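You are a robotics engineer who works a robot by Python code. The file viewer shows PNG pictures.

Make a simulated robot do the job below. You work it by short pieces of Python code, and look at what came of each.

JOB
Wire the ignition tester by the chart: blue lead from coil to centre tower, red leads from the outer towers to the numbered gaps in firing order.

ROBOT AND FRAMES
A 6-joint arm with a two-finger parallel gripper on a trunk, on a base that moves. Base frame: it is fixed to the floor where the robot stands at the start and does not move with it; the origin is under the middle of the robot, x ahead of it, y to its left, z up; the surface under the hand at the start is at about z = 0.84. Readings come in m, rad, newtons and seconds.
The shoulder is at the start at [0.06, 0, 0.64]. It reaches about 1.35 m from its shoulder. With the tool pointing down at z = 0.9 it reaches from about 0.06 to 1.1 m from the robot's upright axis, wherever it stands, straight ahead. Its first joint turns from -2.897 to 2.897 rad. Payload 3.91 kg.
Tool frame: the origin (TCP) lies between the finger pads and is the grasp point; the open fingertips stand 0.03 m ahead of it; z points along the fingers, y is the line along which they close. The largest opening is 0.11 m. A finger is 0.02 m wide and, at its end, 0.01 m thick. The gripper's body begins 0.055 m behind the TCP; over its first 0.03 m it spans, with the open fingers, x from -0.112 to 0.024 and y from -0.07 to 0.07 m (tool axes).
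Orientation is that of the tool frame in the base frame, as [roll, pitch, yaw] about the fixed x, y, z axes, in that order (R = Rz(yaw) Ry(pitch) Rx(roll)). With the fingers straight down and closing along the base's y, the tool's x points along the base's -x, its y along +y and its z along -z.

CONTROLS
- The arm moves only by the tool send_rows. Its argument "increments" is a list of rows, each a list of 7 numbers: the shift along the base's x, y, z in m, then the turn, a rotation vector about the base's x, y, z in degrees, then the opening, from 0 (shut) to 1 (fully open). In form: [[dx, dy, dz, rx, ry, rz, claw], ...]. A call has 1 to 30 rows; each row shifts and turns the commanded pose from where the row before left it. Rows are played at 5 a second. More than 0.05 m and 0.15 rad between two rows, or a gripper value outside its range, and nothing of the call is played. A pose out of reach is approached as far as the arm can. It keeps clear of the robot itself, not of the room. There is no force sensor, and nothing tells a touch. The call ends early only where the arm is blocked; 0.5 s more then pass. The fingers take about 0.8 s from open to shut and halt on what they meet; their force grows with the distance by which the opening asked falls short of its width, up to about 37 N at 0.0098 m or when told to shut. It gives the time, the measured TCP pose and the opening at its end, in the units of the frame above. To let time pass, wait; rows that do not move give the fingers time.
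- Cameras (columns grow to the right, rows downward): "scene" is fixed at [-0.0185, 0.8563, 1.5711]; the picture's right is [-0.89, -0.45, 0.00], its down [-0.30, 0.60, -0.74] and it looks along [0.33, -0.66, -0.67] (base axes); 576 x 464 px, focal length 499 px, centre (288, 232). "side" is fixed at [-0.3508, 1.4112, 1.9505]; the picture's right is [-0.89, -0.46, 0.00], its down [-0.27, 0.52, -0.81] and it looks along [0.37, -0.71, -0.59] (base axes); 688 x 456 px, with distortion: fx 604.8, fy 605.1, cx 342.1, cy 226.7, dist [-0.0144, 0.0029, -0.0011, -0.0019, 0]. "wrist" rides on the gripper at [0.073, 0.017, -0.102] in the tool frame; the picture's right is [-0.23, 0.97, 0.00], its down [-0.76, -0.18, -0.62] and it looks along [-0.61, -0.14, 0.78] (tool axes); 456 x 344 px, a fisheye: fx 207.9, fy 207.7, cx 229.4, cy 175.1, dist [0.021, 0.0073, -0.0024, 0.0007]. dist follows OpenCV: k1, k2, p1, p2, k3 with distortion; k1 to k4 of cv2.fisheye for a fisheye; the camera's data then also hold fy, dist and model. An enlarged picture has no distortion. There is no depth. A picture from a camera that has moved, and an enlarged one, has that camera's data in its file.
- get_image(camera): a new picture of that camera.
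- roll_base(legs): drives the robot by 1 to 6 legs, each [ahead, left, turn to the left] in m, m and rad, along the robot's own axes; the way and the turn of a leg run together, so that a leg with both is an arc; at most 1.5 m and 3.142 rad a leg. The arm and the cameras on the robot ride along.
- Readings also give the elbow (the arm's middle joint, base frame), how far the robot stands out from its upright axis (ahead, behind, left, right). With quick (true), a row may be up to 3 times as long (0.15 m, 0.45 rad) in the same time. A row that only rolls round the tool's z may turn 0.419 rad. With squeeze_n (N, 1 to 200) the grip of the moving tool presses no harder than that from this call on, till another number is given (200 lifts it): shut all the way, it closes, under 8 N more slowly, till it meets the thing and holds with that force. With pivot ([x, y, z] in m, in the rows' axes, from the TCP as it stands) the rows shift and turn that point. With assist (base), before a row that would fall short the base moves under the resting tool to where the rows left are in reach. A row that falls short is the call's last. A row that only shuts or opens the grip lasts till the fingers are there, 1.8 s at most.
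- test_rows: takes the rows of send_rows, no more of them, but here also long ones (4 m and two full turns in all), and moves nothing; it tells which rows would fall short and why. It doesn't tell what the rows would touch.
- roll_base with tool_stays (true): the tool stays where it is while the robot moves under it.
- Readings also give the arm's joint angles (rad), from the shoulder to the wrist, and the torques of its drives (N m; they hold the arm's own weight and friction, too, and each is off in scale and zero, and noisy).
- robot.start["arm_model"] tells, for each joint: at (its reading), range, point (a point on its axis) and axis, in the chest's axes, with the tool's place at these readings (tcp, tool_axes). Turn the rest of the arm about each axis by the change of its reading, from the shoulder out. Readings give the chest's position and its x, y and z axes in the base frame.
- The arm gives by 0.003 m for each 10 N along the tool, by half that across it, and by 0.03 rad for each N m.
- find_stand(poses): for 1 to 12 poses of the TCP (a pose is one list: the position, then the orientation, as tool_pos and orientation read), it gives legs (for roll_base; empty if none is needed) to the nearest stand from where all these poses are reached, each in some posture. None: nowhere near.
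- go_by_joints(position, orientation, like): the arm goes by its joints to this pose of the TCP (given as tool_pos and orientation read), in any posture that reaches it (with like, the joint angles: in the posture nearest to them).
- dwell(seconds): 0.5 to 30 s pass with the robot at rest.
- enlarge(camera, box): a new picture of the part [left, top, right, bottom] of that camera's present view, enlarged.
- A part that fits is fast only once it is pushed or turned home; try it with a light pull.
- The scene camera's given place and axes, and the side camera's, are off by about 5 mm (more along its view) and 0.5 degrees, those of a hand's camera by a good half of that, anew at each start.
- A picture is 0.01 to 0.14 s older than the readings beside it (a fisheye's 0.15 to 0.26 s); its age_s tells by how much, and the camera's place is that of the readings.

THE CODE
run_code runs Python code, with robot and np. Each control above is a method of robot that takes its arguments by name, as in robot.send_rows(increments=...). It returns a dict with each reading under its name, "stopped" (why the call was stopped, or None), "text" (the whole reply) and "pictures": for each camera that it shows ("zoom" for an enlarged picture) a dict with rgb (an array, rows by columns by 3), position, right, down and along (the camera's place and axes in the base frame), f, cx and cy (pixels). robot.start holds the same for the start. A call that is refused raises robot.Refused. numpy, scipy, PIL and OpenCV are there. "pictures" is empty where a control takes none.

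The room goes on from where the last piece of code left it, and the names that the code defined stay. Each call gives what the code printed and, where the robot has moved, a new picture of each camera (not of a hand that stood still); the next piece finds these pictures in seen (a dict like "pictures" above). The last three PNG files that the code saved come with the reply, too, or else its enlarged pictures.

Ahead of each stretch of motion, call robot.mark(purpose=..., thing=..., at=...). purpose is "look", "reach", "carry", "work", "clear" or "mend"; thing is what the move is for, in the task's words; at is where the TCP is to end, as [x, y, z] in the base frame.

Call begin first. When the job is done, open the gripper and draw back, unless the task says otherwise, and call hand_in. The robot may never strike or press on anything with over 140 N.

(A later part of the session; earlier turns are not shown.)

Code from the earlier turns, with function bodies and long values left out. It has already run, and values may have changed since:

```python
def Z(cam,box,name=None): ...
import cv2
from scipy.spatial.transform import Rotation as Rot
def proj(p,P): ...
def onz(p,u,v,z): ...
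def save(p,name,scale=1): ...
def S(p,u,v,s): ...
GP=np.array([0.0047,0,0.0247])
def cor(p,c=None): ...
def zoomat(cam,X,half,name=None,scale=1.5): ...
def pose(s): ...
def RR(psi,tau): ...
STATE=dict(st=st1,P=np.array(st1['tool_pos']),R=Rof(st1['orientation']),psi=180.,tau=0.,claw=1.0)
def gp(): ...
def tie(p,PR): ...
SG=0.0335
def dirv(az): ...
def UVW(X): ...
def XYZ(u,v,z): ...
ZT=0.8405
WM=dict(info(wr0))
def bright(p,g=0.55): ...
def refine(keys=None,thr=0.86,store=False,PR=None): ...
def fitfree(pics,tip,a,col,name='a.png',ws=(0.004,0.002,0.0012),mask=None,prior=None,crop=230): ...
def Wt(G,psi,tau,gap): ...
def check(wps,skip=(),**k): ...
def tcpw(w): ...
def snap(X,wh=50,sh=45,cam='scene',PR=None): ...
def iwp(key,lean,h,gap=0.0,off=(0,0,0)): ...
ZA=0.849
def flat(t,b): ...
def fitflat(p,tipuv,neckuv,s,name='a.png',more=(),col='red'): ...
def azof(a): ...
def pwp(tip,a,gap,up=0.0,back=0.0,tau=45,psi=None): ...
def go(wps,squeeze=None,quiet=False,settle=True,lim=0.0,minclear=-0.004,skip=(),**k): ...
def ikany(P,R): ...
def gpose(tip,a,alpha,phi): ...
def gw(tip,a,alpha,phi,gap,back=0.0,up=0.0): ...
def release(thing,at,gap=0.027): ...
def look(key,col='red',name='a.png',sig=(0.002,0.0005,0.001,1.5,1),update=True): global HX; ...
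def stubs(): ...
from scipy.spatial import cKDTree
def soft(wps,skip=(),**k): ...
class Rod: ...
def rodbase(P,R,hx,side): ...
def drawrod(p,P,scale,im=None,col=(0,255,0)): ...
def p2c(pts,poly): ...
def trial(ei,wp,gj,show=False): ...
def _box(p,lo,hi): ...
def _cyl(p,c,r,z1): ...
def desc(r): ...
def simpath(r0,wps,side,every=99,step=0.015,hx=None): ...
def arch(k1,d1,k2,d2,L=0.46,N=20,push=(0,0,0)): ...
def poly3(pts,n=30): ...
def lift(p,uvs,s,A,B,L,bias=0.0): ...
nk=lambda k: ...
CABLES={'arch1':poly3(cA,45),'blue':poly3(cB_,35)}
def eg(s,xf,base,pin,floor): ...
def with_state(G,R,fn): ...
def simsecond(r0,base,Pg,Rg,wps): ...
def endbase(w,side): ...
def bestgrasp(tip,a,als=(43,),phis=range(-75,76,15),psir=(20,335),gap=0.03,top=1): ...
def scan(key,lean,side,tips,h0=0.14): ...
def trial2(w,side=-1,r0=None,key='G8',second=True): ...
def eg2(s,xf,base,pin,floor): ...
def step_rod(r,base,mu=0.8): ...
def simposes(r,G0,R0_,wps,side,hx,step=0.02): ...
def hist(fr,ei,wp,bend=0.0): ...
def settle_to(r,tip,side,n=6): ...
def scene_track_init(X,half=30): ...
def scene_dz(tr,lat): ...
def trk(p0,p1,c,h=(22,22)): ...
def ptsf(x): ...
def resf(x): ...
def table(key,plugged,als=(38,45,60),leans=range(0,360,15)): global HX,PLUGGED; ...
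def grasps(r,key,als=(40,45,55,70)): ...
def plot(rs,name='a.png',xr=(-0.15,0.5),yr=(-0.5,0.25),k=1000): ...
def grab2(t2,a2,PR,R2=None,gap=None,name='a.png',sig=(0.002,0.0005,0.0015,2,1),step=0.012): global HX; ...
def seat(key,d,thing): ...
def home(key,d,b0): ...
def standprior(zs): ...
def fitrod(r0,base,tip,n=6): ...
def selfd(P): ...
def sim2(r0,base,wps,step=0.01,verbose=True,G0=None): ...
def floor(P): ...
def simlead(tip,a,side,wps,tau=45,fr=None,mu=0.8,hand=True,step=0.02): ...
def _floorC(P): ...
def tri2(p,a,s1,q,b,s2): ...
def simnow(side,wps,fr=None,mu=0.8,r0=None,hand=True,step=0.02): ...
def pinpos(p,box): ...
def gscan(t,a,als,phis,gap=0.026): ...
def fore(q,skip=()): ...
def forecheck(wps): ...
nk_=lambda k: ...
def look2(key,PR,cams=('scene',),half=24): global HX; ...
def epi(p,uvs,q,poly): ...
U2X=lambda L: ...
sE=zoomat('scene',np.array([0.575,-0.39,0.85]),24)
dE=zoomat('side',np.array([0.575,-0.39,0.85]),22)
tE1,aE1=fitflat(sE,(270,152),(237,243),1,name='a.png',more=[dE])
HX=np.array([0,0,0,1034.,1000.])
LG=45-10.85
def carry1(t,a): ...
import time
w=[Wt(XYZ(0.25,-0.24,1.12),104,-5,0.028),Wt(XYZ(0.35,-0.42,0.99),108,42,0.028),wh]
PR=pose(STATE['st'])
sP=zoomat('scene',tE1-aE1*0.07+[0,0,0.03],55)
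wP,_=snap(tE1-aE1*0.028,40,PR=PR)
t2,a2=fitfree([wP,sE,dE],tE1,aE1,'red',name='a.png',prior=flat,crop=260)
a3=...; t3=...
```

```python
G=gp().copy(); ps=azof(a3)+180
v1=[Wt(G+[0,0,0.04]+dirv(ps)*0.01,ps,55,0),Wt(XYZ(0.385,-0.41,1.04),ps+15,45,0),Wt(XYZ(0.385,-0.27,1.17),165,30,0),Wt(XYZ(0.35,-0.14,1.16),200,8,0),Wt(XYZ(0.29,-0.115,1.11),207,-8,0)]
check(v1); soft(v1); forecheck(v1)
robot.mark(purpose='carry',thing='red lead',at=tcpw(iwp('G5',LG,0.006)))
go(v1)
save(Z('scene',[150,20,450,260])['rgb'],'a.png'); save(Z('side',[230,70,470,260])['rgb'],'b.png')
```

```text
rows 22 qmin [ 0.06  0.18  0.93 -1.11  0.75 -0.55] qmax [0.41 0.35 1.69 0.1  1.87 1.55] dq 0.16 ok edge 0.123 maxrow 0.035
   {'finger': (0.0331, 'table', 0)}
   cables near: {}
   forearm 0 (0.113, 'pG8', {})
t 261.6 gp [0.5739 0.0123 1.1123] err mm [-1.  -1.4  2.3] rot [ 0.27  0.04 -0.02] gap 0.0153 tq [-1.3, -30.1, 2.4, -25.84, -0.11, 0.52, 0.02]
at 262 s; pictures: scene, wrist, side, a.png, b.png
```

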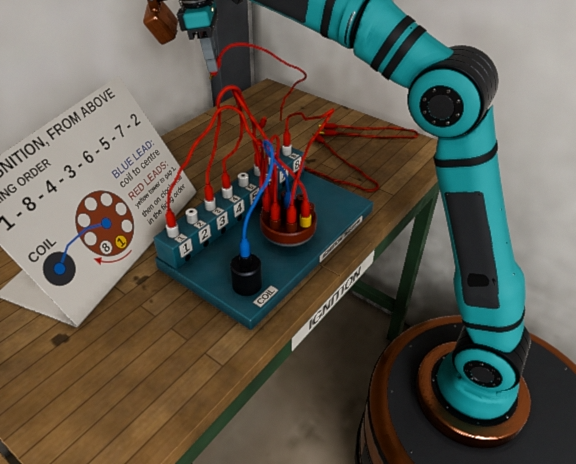

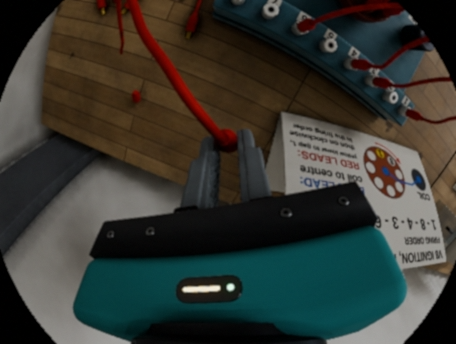

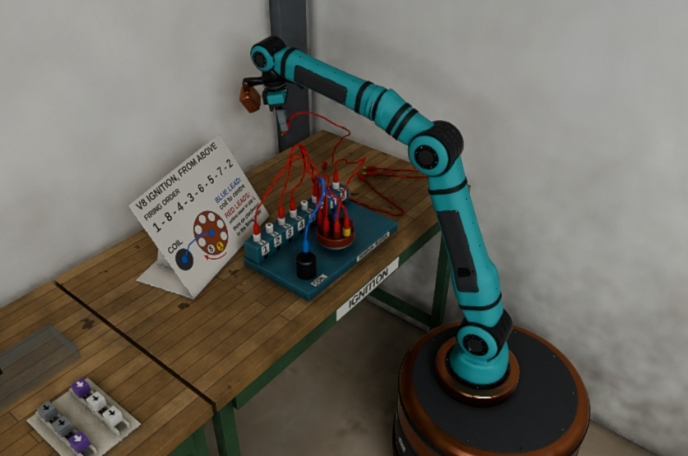

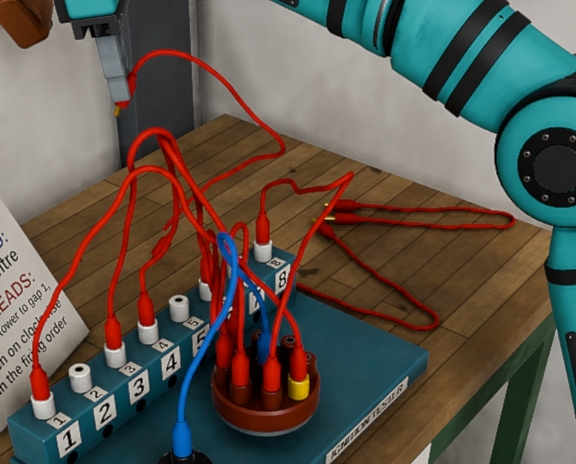

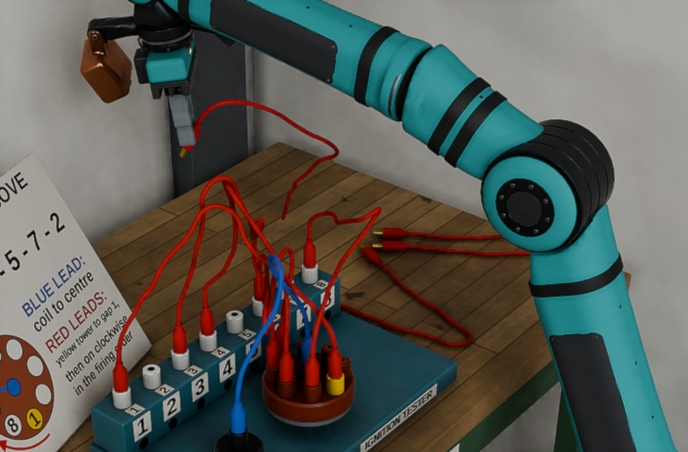

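```python
s1=Z('scene',[200,80,310,170]); d1=Z('side',[290,120,380,190]); w1_=Z('wrist',[80,0,200,120])
save(bright(s1,.8),'a.png'); save(bright(d1,.8),'b.png'); save(bright(w1_),'c.png')
```

```text
at 263 s; pictures: a.png, b.png, c.png
```

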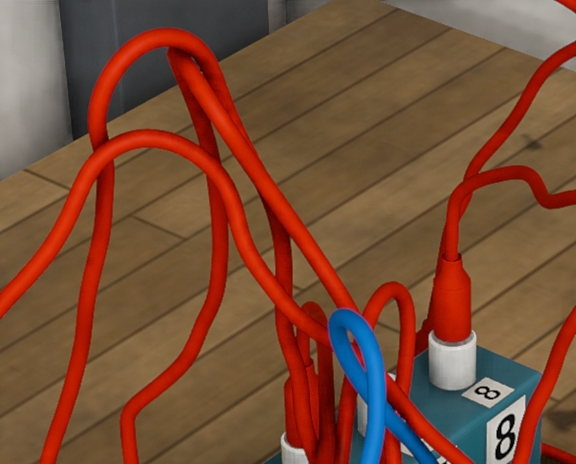

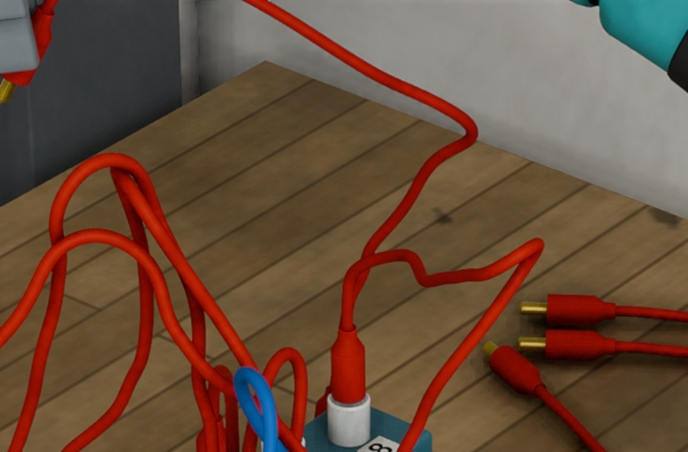

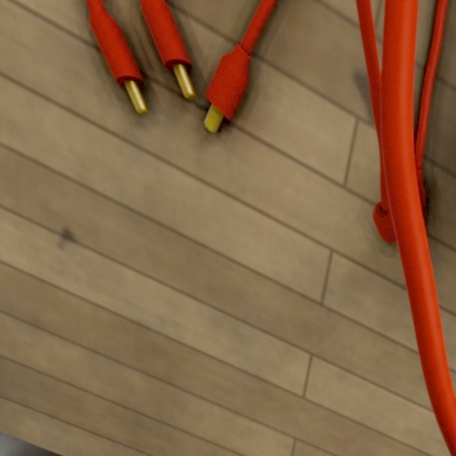

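```python
ims=[]
for i in range(6):
    ims.append(cv2.resize(bright(Z('wrist',[90,0,230,140]))['rgb'] if isinstance(bright(w1_),dict) else bright(Z('wrist',[90,0,230,140])),(300,300))); time.sleep(0.15)
save(np.hstack(ims),'a.png')
d1=Z('side',[270,90,380,200]); save(bright(d1,.8),'b.png')
```

```text
at 263 s; pictures: a.png, b.png
```

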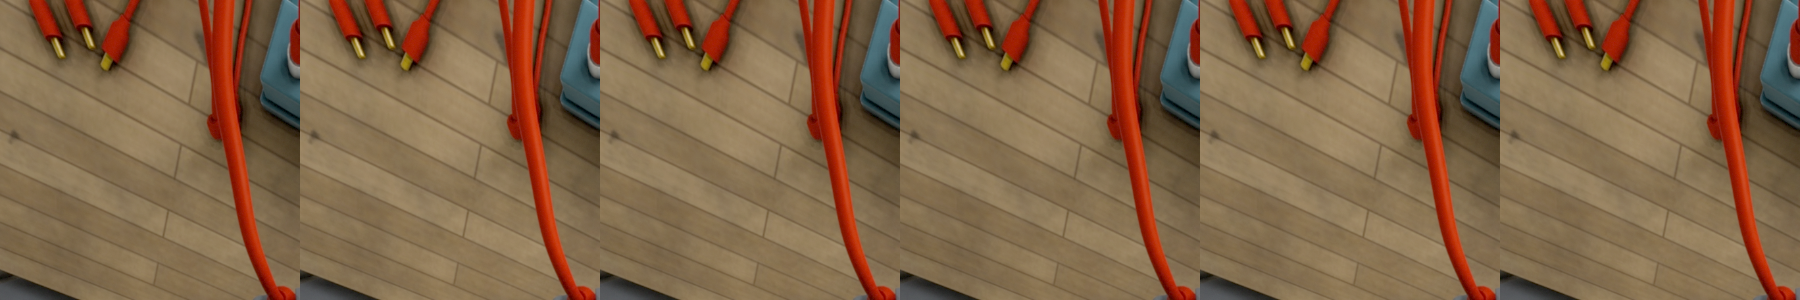

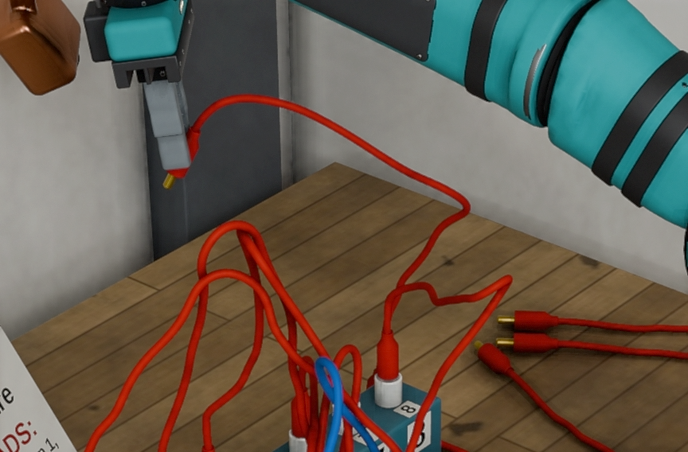

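```python
PR=refine(); d1=Z('side',[290,120,380,190]); w1_=tie(Z('wrist',[80,0,200,120]),PR); s1=Z('scene',[200,20,330,170])
Xf=tri2(w1_,(390,222),1,d1,(328,402),1); print('free plug',Xf,UVW(Xf))
r0=simnow(-1,[(gp()+[0,0,1e-4],STATE['R'],0)]); print(desc(r0)); print(UVW(r0.P[::2]).round(2).tolist())
d2=Z('side',[270,90,380,200])
save(drawrod(d2,r0.P,1),'a.png'); save(drawrod(s1,r0.P,1),'b.png'); wf=tie(robot.get_image(camera='wrist')['pictures']['wrist'],PR); save(drawrod(wf,r0.P,2),'c.png')
```

```text
holes ['G5', 'G2'] res 0.09 vs reading [-1.2 -0.   0.8] vs cmd [-2.2 -1.4  3.1] sd [0.35 0.21 0.72]
free plug [ 0.4748 -0.0962  0.8825] [[ 0.2124 -0.2419  0.8825]]
tip uvz [ 0.34  -0.246  0.843] az -25 el -42 apex uvz [ 0.132 -0.195  1.022] 
[[0.28, -0.12, 1.13], [0.25, -0.15, 1.15], [0.22, -0.17, 1.12], [0.19, -0.18, 1.09], [0.16, -0.19, 1.06], [0.13, -0.2, 1.02], [0.16, -0.21, 1.0], [0.2, -0.21, 0.97], [0.24, -0.22, 0.94], [0.27, -0.23, 0.91], [0.3, -0.24, 0.88]]
at 263 s; pictures: a.png, b.png, c.png
```

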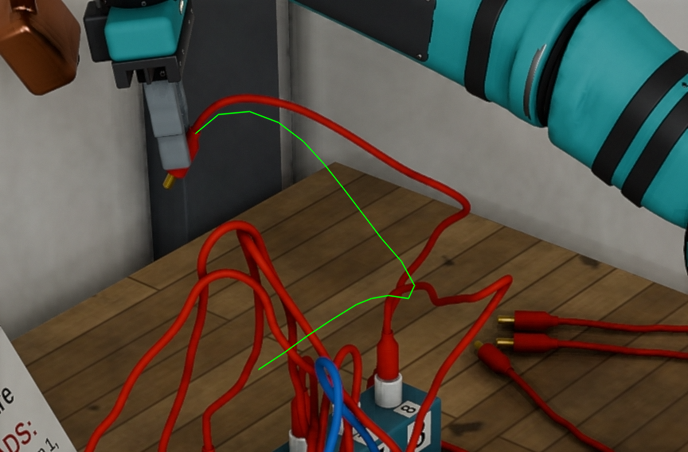

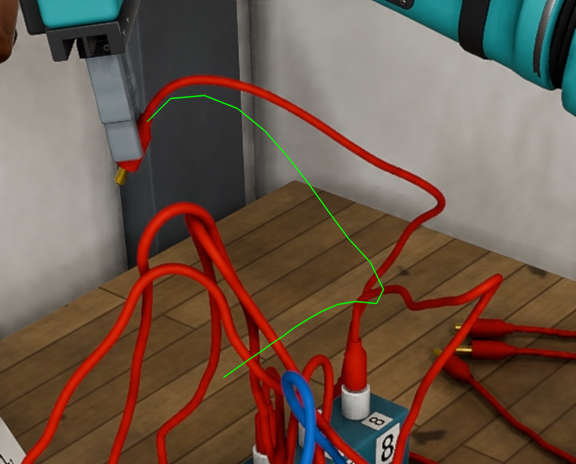

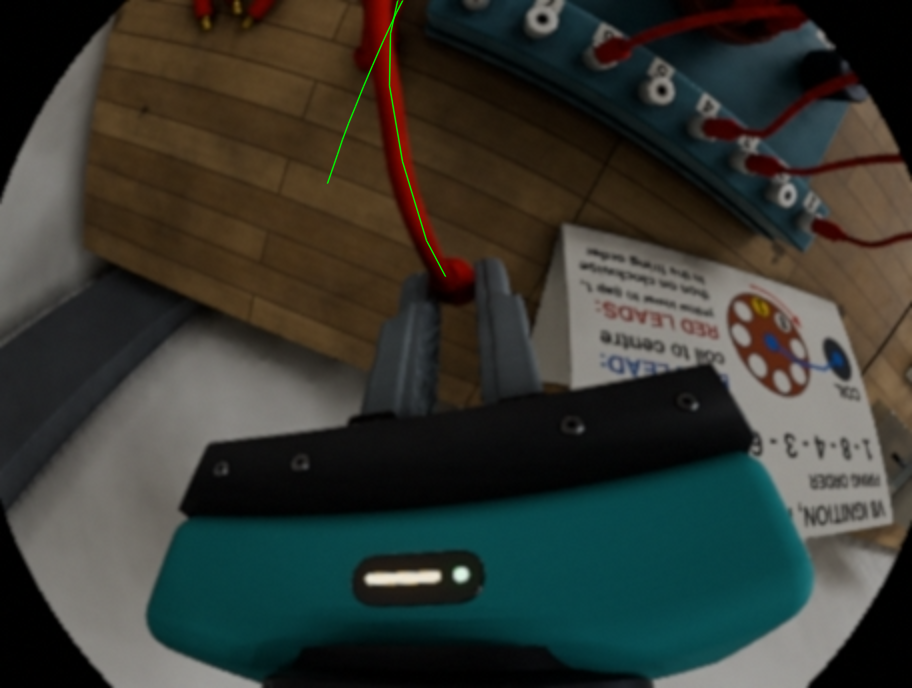

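```python
v2=[Wt(XYZ(0.33,-0.125,1.112),220,-8,0),Wt(XYZ(0.345,-0.13,1.10),222,-8,0),Wt(XYZ(0.335,-0.128,1.065),222,-10,0),Wt(XYZ(0.25,-0.11,1.04),218,-21,0)]
check(v2); soft(v2); forecheck(v2)
check(v2+[Wt(XYZ(0.185,-0.065,1.012),LG+180,-30,0),iwp('G5',LG,0.006)],skip=('G5',)); soft(v2+[Wt(XYZ(0.185,-0.065,1.012),LG+180,-30,0),iwp('G5',LG,0.006)])
go(v2,step=0.018,rstep=4)
save(Z('scene',[150,60,400,260])['rgb'],'a.png'); save(Z('side',[250,100,430,250])['rgb'],'b.png')
```

```text
rows 7 qmin [-0.    0.26  0.99 -0.23  1.81 -0.84] qmax [ 0.08  0.39  1.3  -0.09  1.89 -0.67] dq 0.12 ok edge 0.111 maxrow 0.031
   {}
   cables near: {}
   forearm 6 (0.149, 'chart', {})
rows 11 qmin [-0.18  0.2   0.98 -0.26  1.81 -0.84] qmax [ 0.08  0.38  1.53 -0.09  1.96 -0.44] dq 0.13 ok edge 0.112 maxrow 0.033
   {'finger': (0.0131, 'pG4', 10)}
   cables near: {'D': (0.001, 'cam', 10), 'G4': (0.003, 'rail', 10), 'B': (0.01, 'cam', 10), 'G3': (0.002, 'body', 10), 'arch1': (0.012, 'body', 10)}
t 266.9 gp [0.5345 0.0235 1.0421] err mm [-2.1 -2.7  2.1] rot [0.14 0.22 0.1 ] gap 0.0153 tq [-0.9, -29.01, 2.66, -27.69, -0.41, 1.02, 0.04]
at 267 s; pictures: scene, wrist, side, a.png, b.png
```

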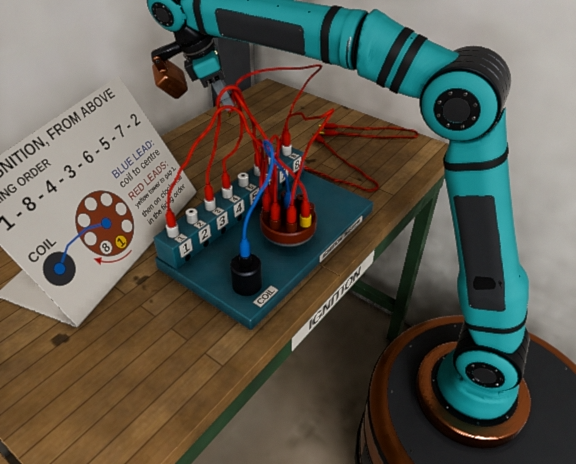

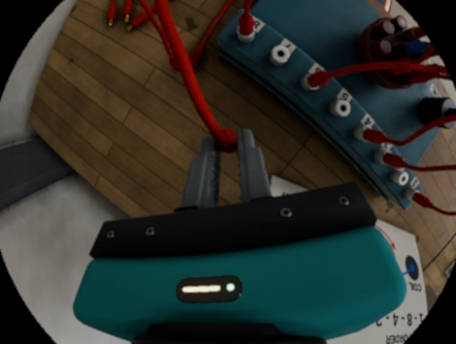

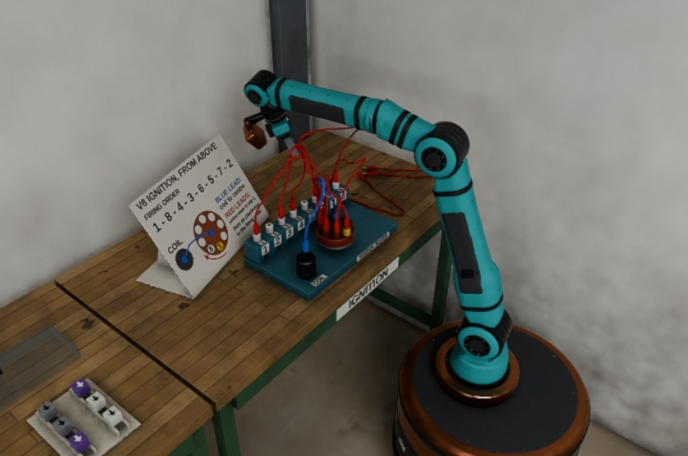

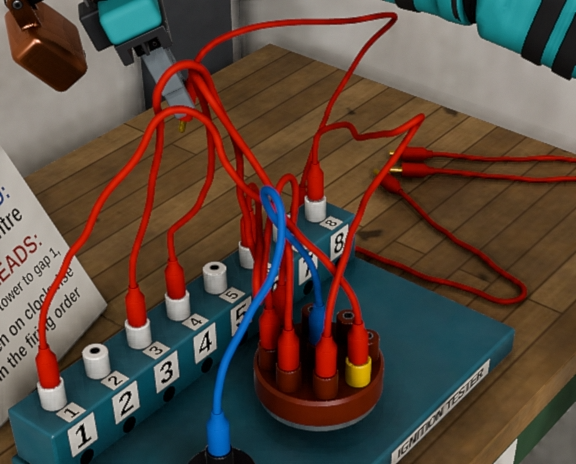

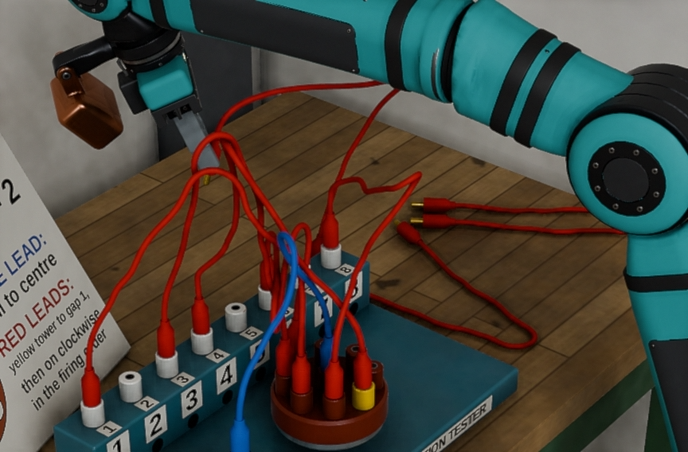

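```python
PR=refine(); w1_=tie(Z('wrist',[120,10,230,110]),PR); save(bright(w1_),'a.png')
print(UVW(onz(cor(tie(WM,PR)),174,64,0.862)))
HXo=HX.copy(); PR,d=look('G5',name='b.png',update=False)
```

```text
holes ['G7', 'G5', 'T7', 'G2'] res 0.24 vs reading [-1.6  0.2  0.4] vs cmd [-3.7 -2.5  2.6] sd [0.11 0.09 0.29]
[[ 0.2246 -0.2564  0.862 ]]
holes ['G7', 'G5', 'T7', 'G2'] res 0.24 vs reading [-1.6  0.2  0.4] vs cmd [-3.6 -2.5  2.6] sd [0.11 0.09 0.29]
in hand [ 0.7  -0.06 -0.22] [34.4 -0.1] e 0.05
tip-hole mm [  93.47 -102.63   62.11] axis [ 0.168  0.14  -0.976]
at 267 s; pictures: a.png, b.png
```

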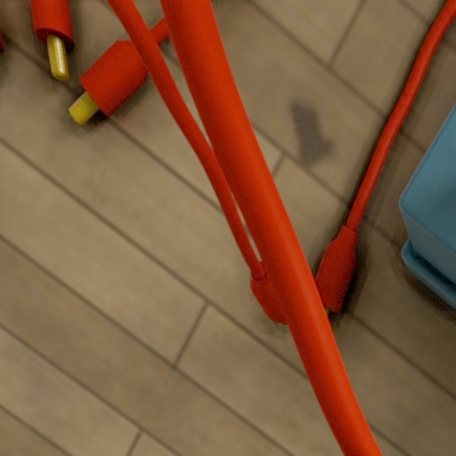

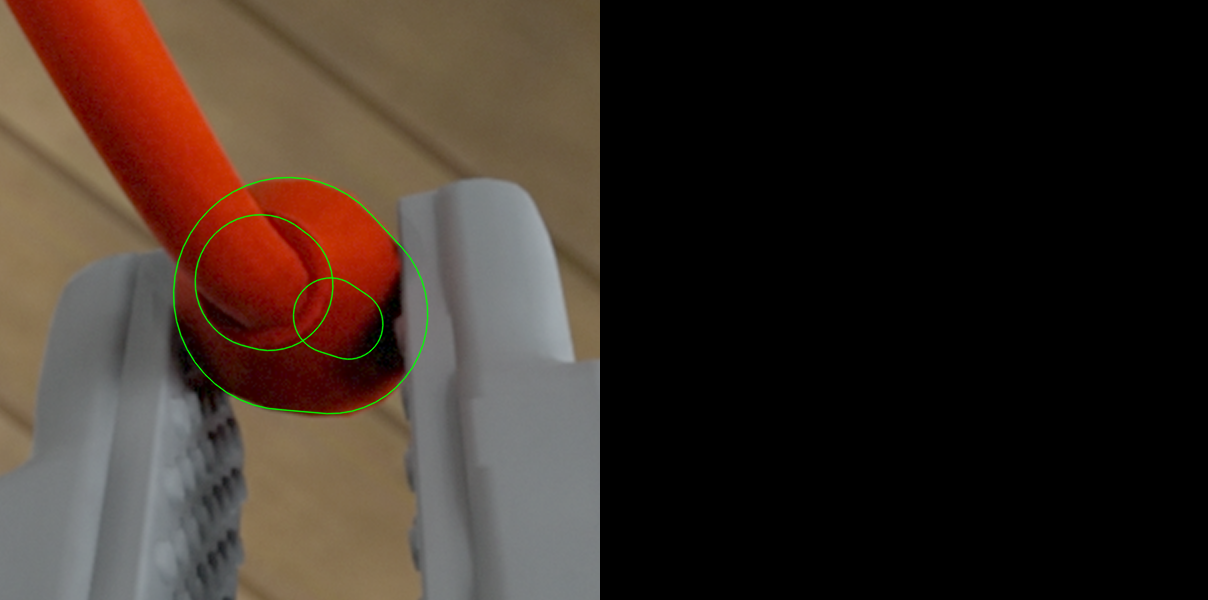

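```python
s3=Z('scene',[200,40,340,170]); d3=Z('side',[280,105,380,190]); save(s3['rgb'],'a.png'); save(d3['rgb'],'b.png')
```

```text
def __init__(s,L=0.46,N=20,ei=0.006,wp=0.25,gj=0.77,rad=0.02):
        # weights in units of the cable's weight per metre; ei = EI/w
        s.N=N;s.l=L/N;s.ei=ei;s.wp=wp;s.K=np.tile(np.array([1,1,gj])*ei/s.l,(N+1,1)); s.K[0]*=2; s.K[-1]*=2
at 267 s; pictures: a.png, b.png
```

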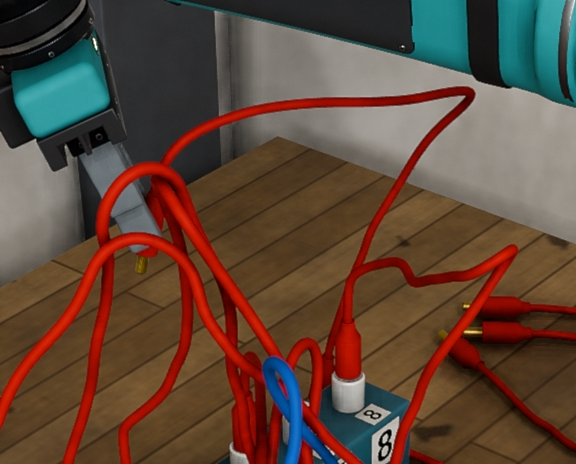

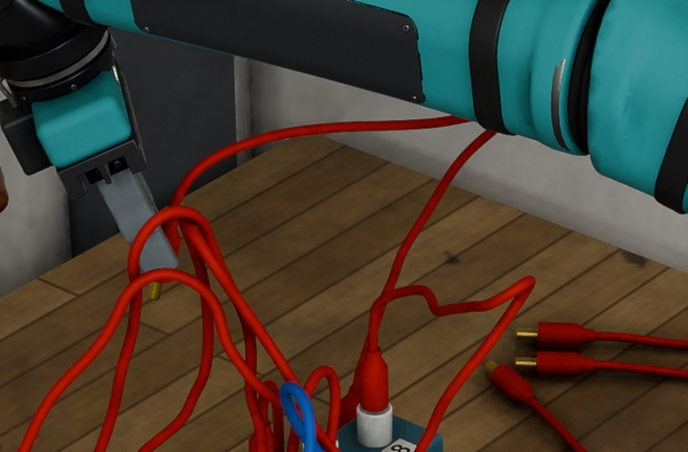

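```python
print(UVW(tri2(w1_,(262,272),1,d3,(362,380),1)),UVW(tri2(w1_,(275,298),1,d3,(353,410),1)),UVW(tri2(w1_,(275,298),1,s3,(329,375),1)))
epi(w1_,[(125,10),(170,95),(215,175),(258,268)],d3,[(492,130),(450,175),(415,235),(390,290),(375,335),(362,380),(350,415)])
wf=tie(robot.get_image(camera='wrist')['pictures']['wrist'],PR)
epi(wf,[(215,125),(200,100),(185,65),(170,25),(162,0)],s3,[(165,165),(190,138),(240,113),(310,102),(400,98),(470,92)])
```

```text
[[ 0.2171 -0.2483  0.8985]] [[ 0.2227 -0.2472  0.8754]] [[ 0.2227 -0.2476  0.8745]]
(125, 10) [(np.float64(0.44), [0.187, -0.267, 0.999])]
(170, 95) [(np.float64(0.55), [0.194, -0.262, 0.978])]
(215, 175) [(np.float64(0.68), [0.201, -0.256, 0.949])]
(258, 268) [(np.float64(0.92), [0.217, -0.254, 0.892])]
(215, 125) [(np.float64(0.02), [0.236, -0.125, 1.084])]
(200, 100) [(np.float64(0.12), [0.229, -0.137, 1.095])]
(185, 65) [(np.float64(0.21), [0.219, -0.15, 1.103])]
(170, 25) [(np.float64(0.32), [0.208, -0.166, 1.107])]
(162, 0) [(np.float64(0.39), [0.199, -0.177, 1.108])]
at 267 s; pictures: none, as the robot has not moved
```

```python
obsH=[(d2,[(197,130),(215,107),(250,99),(300,110),(350,139),(400,170),(445,192),(465,207),(447,225),(420,262),(398,295),(385,340),(374,382)]),
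      (s1,[(148,112),(165,88),(205,78),(260,95),(320,128),(380,165),(425,187),(441,202),(410,235),(380,275),(360,305),(350,350),(344,380)])]
Rh=RR(207,-8); Ph=XYZ(0.29,-0.115,1.11)+np.array([-0.0022,-0.0014,0.0031])-Rh@GP
def mk(ei,wp,ang,rad,L=0.46):
    r=Rod(L=L,ei=ei,wp=wp,rad=rad); r.th0*=ang/180; r.R0=Rot.from_rotvec(r.th0).as_matrix(); r.fr=0; r.xp=r.x.copy(); return r
def baseof(P,R,tw):
    p,F=rodbase(P,R,HX,-1); return p,F@Rot.from_euler('z',tw,degrees=True).as_matrix()
def err(P,obs):
    e=[]
    for p,uv in obs:
        q=proj(cor(p),poly3(P,200)); e+=list(cKDTree(q).query(np.array(uv,float))[0]*1.3/p['f']*1000)
    return np.array(e)
def f(x,show=False):
    r=mk(np.exp(x[0]),abs(x[1]),x[2]*100,0.02); r.solve(baseof(Ph,Rh,x[3]*100),it=400)
    e=np.r_[err(r.P,obsH),(r.P[-1]+(r.P[-2]-r.P[-1])*0.55-Xf)*1000]
    return r if show else np.sqrt(np.mean(e**2))
from scipy.optimize import minimize as mini
best=[]
for tw in (0,-0.5,0.5,1.8):
    s=mini(f,[np.log(0.002),0.1,1.6,tw],method='Nelder-Mead',options=dict(maxfev=110,initial_simplex=np.array([np.log(0.002),0.1,1.6,tw])+np.vstack([np.zeros(4),np.diag([0.4,0.05,-0.3,0.3])]))); best.append((s.fun,s.x)); print(s.fun,np.exp(s.x[0]),s.x[1:])
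xb=min(best,key=lambda b:b[0])[1]; r=f(xb,True); save(drawrod(d2,r.P,1),'a.png'); save(drawrod(s1,r.P,1),'b.png'); print(UVW(r.P[::2]).round(3).tolist(),UVW(r.P[-1]))
```

```text
11.767440984731211 0.0033509726792888177 [ 0.1181  1.0984 -0.4047]
11.83571756484474 0.002978710350077027 [ 0.0332  0.9637 -0.449 ]
11.767002232438488 0.003349927191907888 [ 0.1191  1.0983 -0.4047]
14.680181526626635 0.00432532110323729 [0.5812 2.0622 2.4027]
[[0.281, -0.123, 1.13], [0.255, -0.147, 1.158], [0.222, -0.178, 1.155], [0.192, -0.206, 1.134], [0.163, -0.23, 1.108], [0.14, -0.251, 1.076], [0.156, -0.248, 1.034], [0.174, -0.24, 0.993], [0.189, -0.235, 0.949], [0.2, -0.23, 0.905], [0.211, -0.226, 0.861]] [[ 0.2224 -0.2217  0.809 ]]
at 267 s; pictures: a.png, b.png
```

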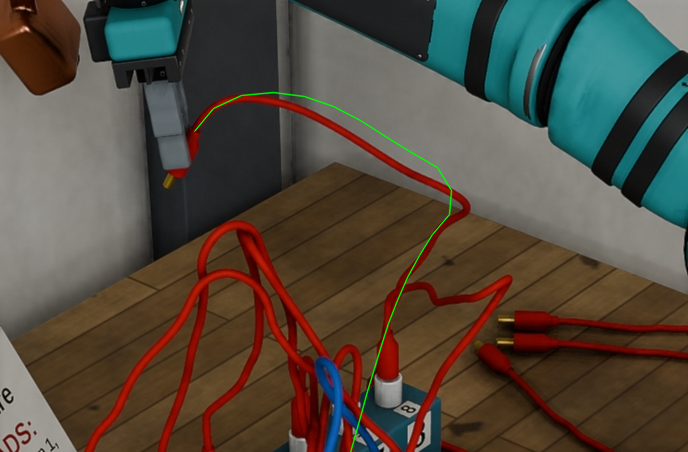

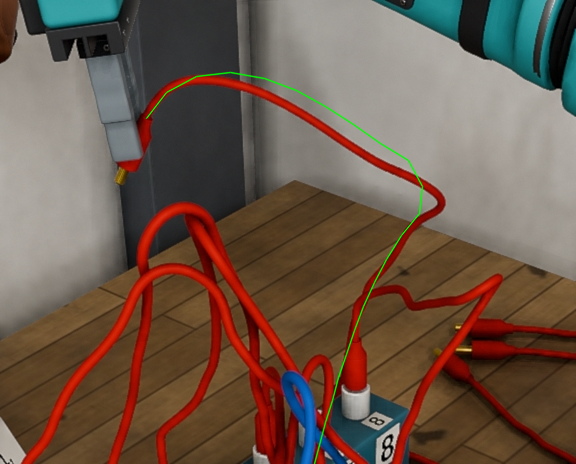

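```python
HX=np.array([0.0007,-0.00006,-0.0002,1034.2,1000.])
v3=[Wt(XYZ(0.185,-0.065,1.012),LG+180,-30,0),iwp('G5',LG,0.006)]
check(v3,skip=('G5',))
robot.mark(purpose='carry',thing='red lead',at=tcpw(v3[-1]))
go(v3,step=0.02,rstep=4,skip=('G5',))
PR,d=look('G5')
```

```text
rows 5 qmin [-0.18  0.2   1.35 -0.26  1.9  -0.63] qmax [-0.04  0.25  1.53 -0.25  1.96 -0.44] dq 0.06 ok edge 0.155 maxrow 0.030
   {'finger': (0.013, 'pG4', 4)}
t 269.9 gp [0.4447 0.1296 0.9892] err mm [-2.9 -3.2  3.3] rot [ 0.24  0.03 -0.12] gap 0.0153 tq [-1.29, -25.89, 2.0, -26.17, -0.4, 1.42, -0.02]
holes ['G7', 'T7'] res 0.03 vs reading [0.  1.  0.2] vs cmd [-2.9 -2.2  3.4] sd [0.1  0.15 0.21]
in hand [ 0.73 -0.03 -0.28] [34.  -0.1] e 0.04
tip-hole mm [-0.54 -0.08  8.53] axis [-0.004  0.003 -1.   ]
at 270 s; pictures: scene, wrist, side, a.png
```

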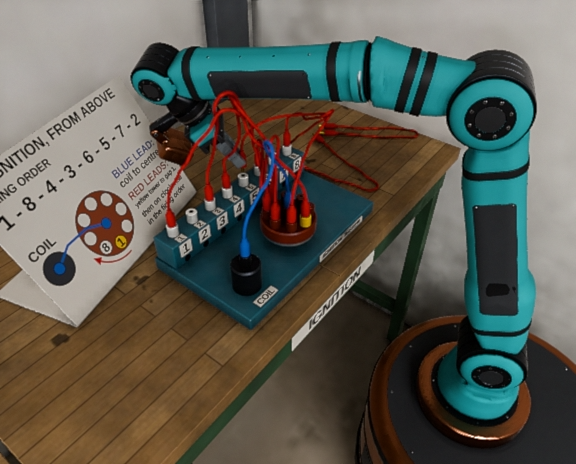

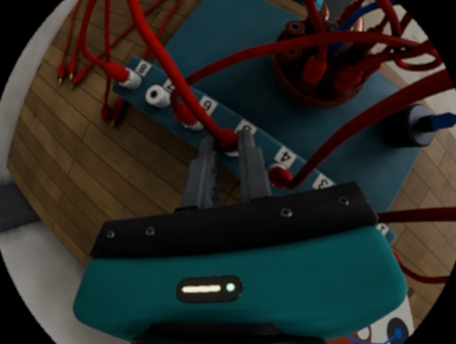

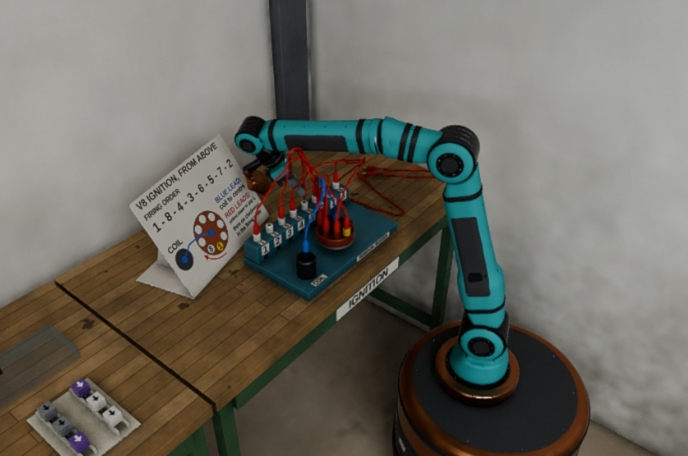

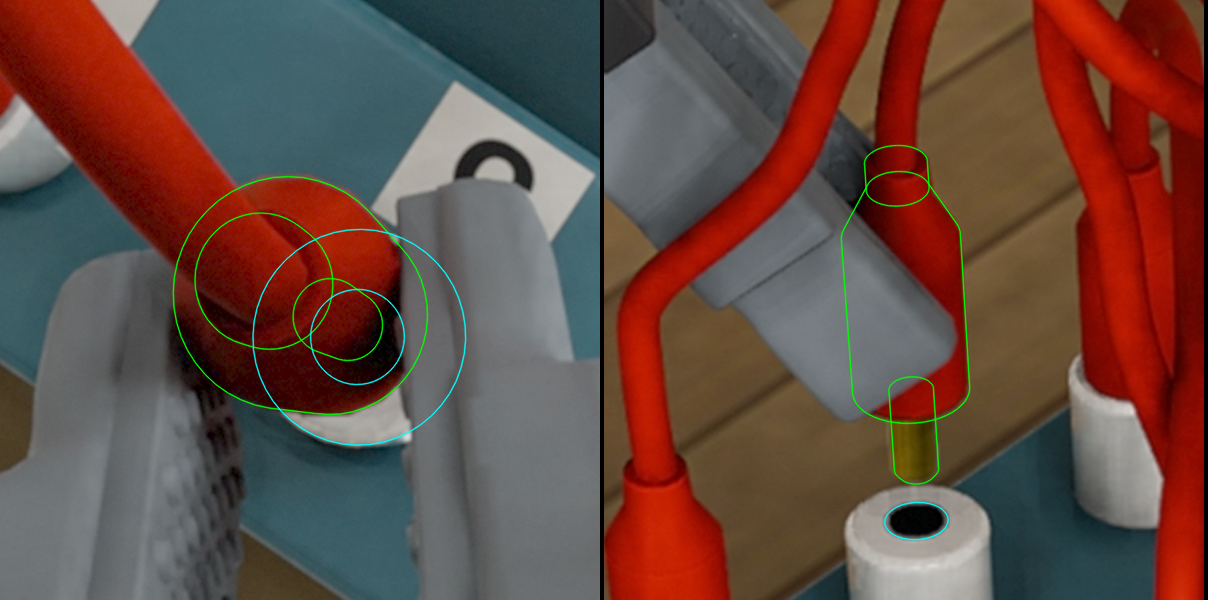

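```python
seat('G5',d,'red lead')
PR,d=look('G5',update=False)
```

```text
holes ['G7', 'T7'] res 0.03 vs reading [0.  1.  0.2] vs cmd [-2.9 -2.2  3.4] sd [0.1  0.15 0.21]
t 271.2 gp [0.4454 0.1313 0.9755] err mm [-2.7 -1.6  4.1] rot [ 0.16 -0.1  -0.13] gap 0.0153 tq [-1.72, -24.88, 3.04, -23.96, -0.35, 1.47, 0.01]
holes ['G7', 'T6', 'T7'] res 0.09 vs reading [-0.6 -0.5  0.4] vs cmd [-3.3 -2.1  4.6] sd [0.1  0.13 0.22]
tip-hole mm [-0.41 -0.01 -4.9 ] axis [-0.003 -0.    -1.   ]
t 272.5 gp [0.445  0.131  0.9652] err mm [-3.1 -1.9  7.7] rot [-0.06  0.31 -0.05] gap 0.0153 tq [-1.52, -19.33, 2.11, -17.66, 0.52, -0.78, 0.02]
holes ['G7', 'T6'] res 0.01 vs reading [-0.  -0.1 -0.1] vs cmd [-3.1 -2.   7.5] sd [0.11 0.13 0.22]
tip-hole mm [ -0.39  -0.04 -15.73] axis [-0.008 -0.004 -1.   ]
holes ['G7', 'T6'] res 0.01 vs reading [-0.  -0.1 -0.1] vs cmd [-3.1 -2.   7.5] sd [0.11 0.13 0.22]
t 273.4 gp [0.4448 0.131  0.9652] err mm [-3.3 -2.   0.6] rot [ 0.34 -0.11 -0.12] gap 0.0153 tq [-0.58, -29.14, 1.82, -27.66, -0.62, 2.6, -0.03]
holes ['G7', 'T6'] res 0.06 vs reading [ 0.1 -0.2  0.1] vs cmd [-3.2 -2.2  0.7] sd [0.11 0.13 0.22]
tip-hole mm [ -0.28   0.01 -15.49] axis [-0.001  0.003 -1.   ]
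HOLDS G5
holes ['G7', 'T6'] res 0.06 vs reading [ 0.1 -0.2  0.1] vs cmd [-3.2 -2.2  0.7] sd [0.11 0.13 0.22]
in hand [ 0.64 -0.12 -0.55] [34.6 -0.1] e 0.07
tip-hole mm [ -0.28   0.01 -15.49] axis [-0.001  0.003 -1.   ]
at 273 s; pictures: scene, wrist, side, a.png
```

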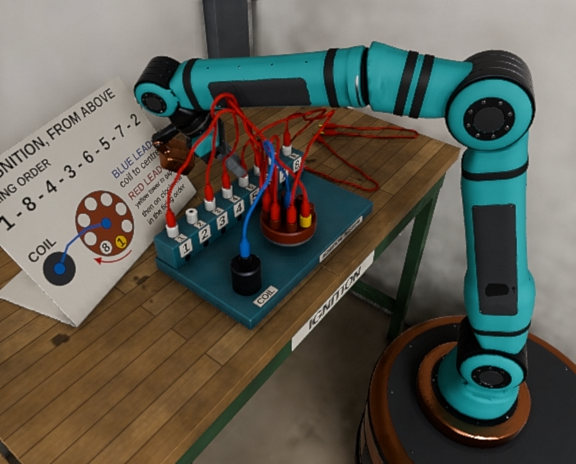

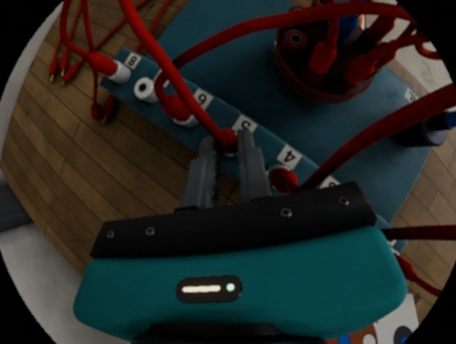

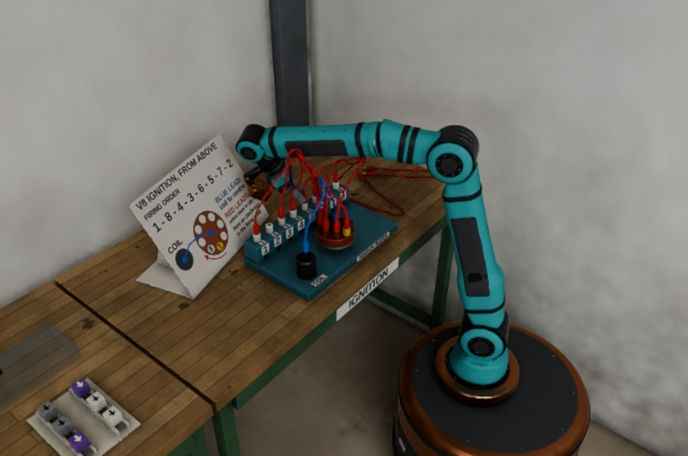

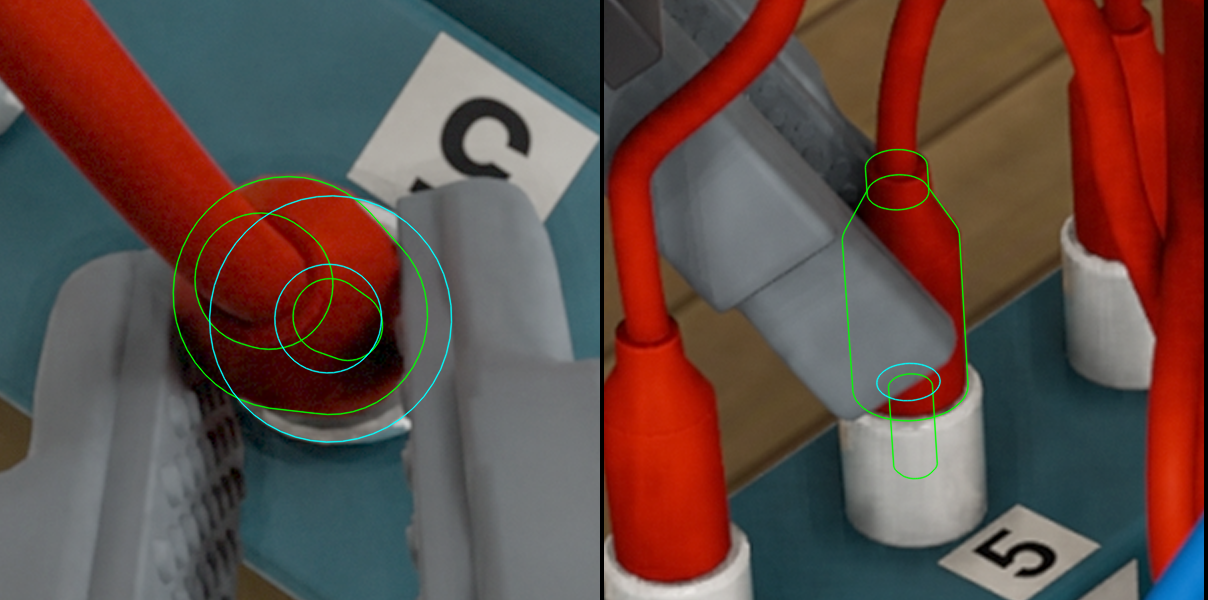

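```python
w4=tie(Z('wrist',[60,60,140,140]),PR); s4=zoomat('scene',XYZ(0.21,-0.25,0.9),40); d4=zoomat('side',XYZ(0.21,-0.25,0.9),36)
save(bright(w4),'a.png'); save(bright(s4,.8),'b.png'); save(bright(d4,.8),'c.png')
```

```text
at 273 s; pictures: a.png, b.png, c.png
```

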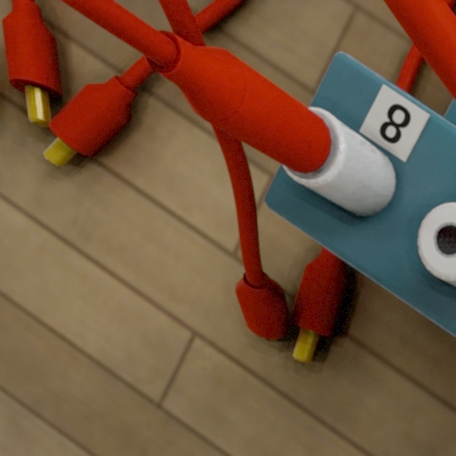

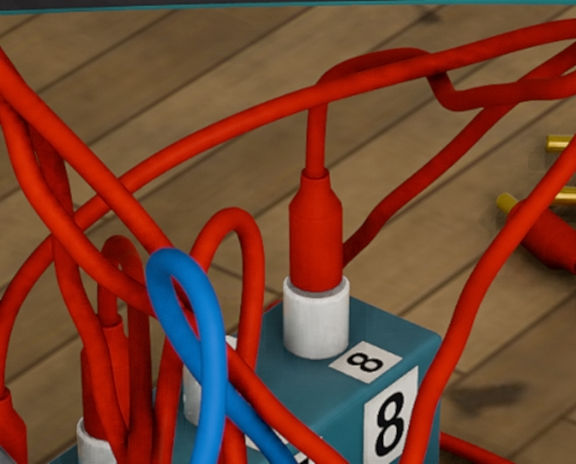

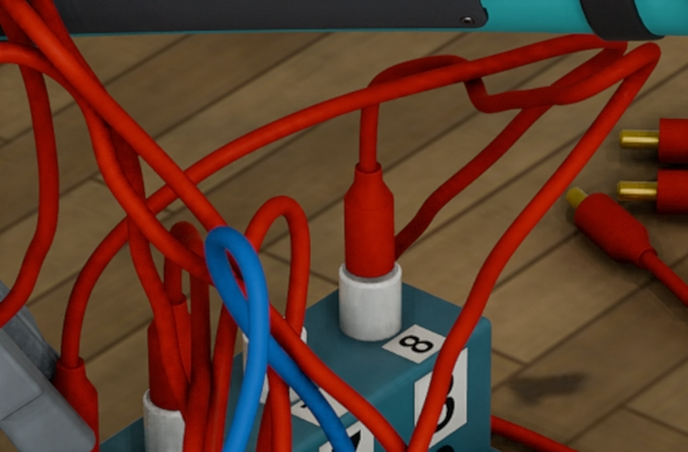

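```python
w4=tie(Z('wrist',[85,95,120,130]),PR)
w4b=tie(Z('wrist',[60,60,140,140]),PR)
t0=onz(*S(cor(w4b),268,338,1),ZT+0.003); print(UVW(t0))
n0=tri2(w4b,(254,272),1,d4,(385,262),1); print(UVW(n0))
epi(w4b,[(180,20),(225,130),(243,200),(254,272)],d4,[(620,48),(560,88),(500,140),(440,200),(400,245),(370,280)])
a0=np.array([0.62,0.0,-0.78])
tf,af=fitfree([w4],t0,a0,'red',prior=standprior(ZT),name='a.png',crop=200)
tF1,aF1=fitflat(w4b,(303,358),(333,250),1,name='b.png')
```

```text
[[ 0.2272 -0.2553  0.8435]]
[[ 0.1946 -0.2344  0.8853]]
(180, 20) [(np.float64(0.68), [0.132, -0.204, 0.964])]
(225, 130) [(np.float64(0.83), [0.15, -0.208, 0.94])]
(243, 200) [(np.float64(0.94), [0.168, -0.217, 0.917])]
(254, 272) [(1.0, [0.195, -0.234, 0.885])]
tip [ 0.4867 -0.1111  0.8423] uvz [ 0.2269 -0.2542  0.8423] az 0.4 el -54.1 e 0.25
tip [ 0.489  -0.0886  0.849 ] uvz [ 0.2249 -0.2317  0.849 ] az -0.8 el 0.0 e 0.15
at 273 s; pictures: a.png, b.png
```

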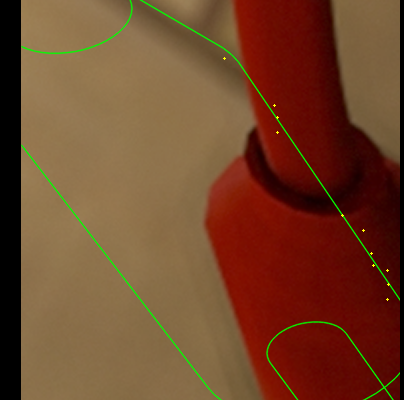

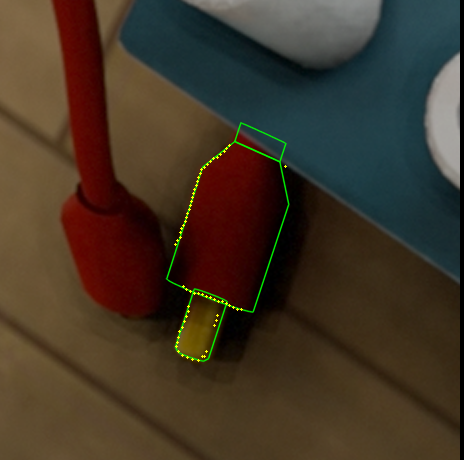

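```python
a0=(t0-n0)/np.linalg.norm(t0-n0)
tf,af=fitfree([w4b],n0+a0*0.053,a0,'red',prior=standprior(ZT),name='a.png',crop=120)
gscan(tf,af,(40,45,55,62),(-60,-40,-20,0,20,40,60))
for al in (40,45,55,62):
    o=[]
    for phi in (-60,-40,-20,0,20,40,60):
        P,R,h=gpose(tf,af,al,phi); q=ikany(P,R); o.append('%d: psi %.0f tilt %.0f lean %.0f j5 %.2f'%(phi,azof(R[:,0])%360,np.degrees(np.arccos(-R[2,2])),azof(-R[:,2])%360,q[4]))
    print(al,' | '.join(o))
```

```text
tip [ 0.4848 -0.1119  0.8425] uvz [ 0.2252 -0.2553  0.8425] az -46.7 el -49.0 e 0.06
40 -60: finger-table 6 cam-pG8 22 | -40: finger-table 11 cam-pG8 17 | -20: cam-pG8 12 finger-table 17 | 0: cam-pG8 7 finger-table 22 | 20: cam-pG8 3 finger-table 17 | 40: cam-pG8 0 finger-table 11 | 60: cam-pG8 -1 finger-table 6
45 -60: finger-table 6 copper-table 16 | -40: finger-table 10 cam-pG8 30 | -20: finger-table 16 cam-pG8 25 | 0: cam-pG8 20 finger-table 21 | 20: cam-pG8 15 finger-table 16 | 40: finger-table 10 cam-pG8 11 | 60: finger-table 6 cam-pG8 9
55 -60: copper-table 0 finger-table 4 | -40: finger-table 8 copper-table 26 | -20: finger-table 13 copper-table 47 | 0: finger-table 18 cam-pG8 45 | 20: finger-table 13 cam-pG8 41 | 40: finger-table 8 cam-pG8 37 | 60: finger-table 4 copper-table 16
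62 -60: copper-table -11 finger-table 3 | -40: finger-table 7 copper-table 13 | -20: finger-table 12 copper-table 34 | 0: finger-table 17 copper-table 49 | 20: finger-table 12 copper-table 40 | 40: finger-table 7 copper-table 25 | 60: finger-table 3 copper-table 5
40 -60: psi 90 tilt 38 lean 198 j5 0.75 | -40: psi 104 tilt 26 lean 206 j5 0.93 | -20: psi 118 tilt 13 lean 211 j5 1.10 | 0: psi 133 tilt 1 lean 133 j5 1.24 | 20: psi 149 tilt 13 lean 55 j5 1.34 | 40: psi 163 tilt 26 lean 61 j5 1.41 | 60: psi 176 tilt 38 lean 68 j5 1.44
45 -60: psi 93 tilt 40 lean 205 j5 0.82 | -40: psi 106 tilt 27 lean 216 j5 1.00 | -20: psi 119 tilt 14 lean 232 j5 1.17 | 0: psi 133 tilt 4 lean 313 j5 1.32 | 20: psi 147 tilt 14 lean 35 j5 1.43 | 40: psi 161 tilt 27 lean 50 j5 1.50 | 60: psi 173 tilt 40 lean 61 j5 1.53
55 -60: psi 100 tilt 45 lean 218 j5 0.98 | -40: psi 110 tilt 32 lean 234 j5 1.16 | -20: psi 122 tilt 20 lean 259 j5 1.33 | 0: psi 133 tilt 14 lean 313 j5 1.47 | 20: psi 145 tilt 20 lean 7 j5 1.59 | 40: psi 156 tilt 32 lean 33 j5 1.66 | 60: psi 167 tilt 45 lean 49 j5 1.69
62 -60: psi 105 tilt 50 lean 225 j5 1.10 | -40: psi 114 tilt 37 lean 243 j5 1.26 | -20: psi 123 tilt 26 lean 270 j5 1.43 | 0: psi 133 tilt 21 lean 313 j5 1.58 | 20: psi 143 tilt 26 lean 357 j5 1.70 | 40: psi 153 tilt 37 lean 24 j5 1.78 | 60: psi 162 tilt 50 lean 41 j5 1.80
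at 273 s; pictures: a.png
```

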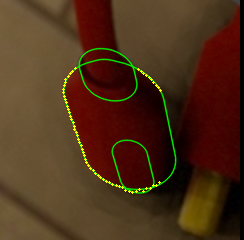

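```python
CABLES['E']=poly3(U2X([(0.14,-0.025,0.998),(0.138,-0.032,1.025),(0.125,-0.07,1.06),(0.105,-0.13,1.07),(0.07,-0.19,1.06),(0.06,-0.215,1.04),(0.10,-0.21,0.995),(0.15,-0.212,0.94),(0.195,-0.234,0.885)]),40)
g0=gp().copy(); R0=STATE['R']
wh=gw(tf,af,55,0,0.028,back=0.03)
w=[(g0+dirv(LG)*0.022+[0,0,0.014],R0,0.022),Wt(XYZ(0.20,-0.05,1.015),LG+178,-28,0.024),Wt(XYZ(0.255,-0.16,1.02),182,-20,0.028),Wt(XYZ(0.245,-0.255,0.95),143,-14,0.028),wh]
check(w,skip=('G5',)); soft(w,skip=('G5',)); forecheck(w); print(UVW(wh[0]),UVW(w[0][0]))
```

```text
rows 16 qmin [-0.19  0.21  1.29 -0.24  1.52 -0.49] qmax [0.33 0.29 1.63 0.11 1.97 0.46] dq 0.09 ok edge 0.140 maxrow 0.034
   {'finger': (0.0089, 'pG4', 0), 'copper': (0.0359, 'chart', 0)}
   cables near: {'G4': (0.012, 'finger', 0), 'B': (0.012, 'finger', 0), 'G3': (0.004, 'rail', 0), 'D': (0.007, 'cam', 0), 'arch1': (0.023, 'body', 0), 'E': (0.022, 'finger', 1)}
   forearm 0 (0.105, 'chart', {'arch1': -0.006, 'B': -0.027, 'D': -0.025})
[[ 0.2278 -0.2533  0.8864]] [[ 0.1586 -0.0063  0.9786]]
at 273 s; pictures: none, as the robot has not moved
```

```python
release('red lead',tcpw(w[1]),0.022)
robot.mark(purpose='reach',thing='red lead',at=tcpw(gw(tf,af,55,0,0.028)))
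go(w,skip=('G5',),step=0.03)
PR=refine(); wP,sP=snap(tf-af*0.028,45,PR=PR)
t2,a2=fitfree([wP],tf,af,'red',prior=standprior(ZT),name='a.png',crop=200)
save(Z('scene',[180,70,400,250])['rgb'],'b.png')
```

```text
t 279.1 gp [ 0.4842 -0.1129  0.8873] err mm [-3.6 -2.6  0.9] rot [0.28 0.14 0.05] gap 0.0276 tq [-1.47, -27.06, 2.34, -25.41, 0.09, 0.7, 0.14]
holes [] res 0.00 vs reading [0. 0. 0.] vs cmd [-3.6 -2.6  0.9] sd [1.1  1.1  1.01]
tip [ 0.4846 -0.1096  0.8424] uvz [ 0.2245 -0.2532  0.8424] az -46.1 el -50.2 e 0.04
at 279 s; pictures: scene, wrist, side, a.png, b.png
```

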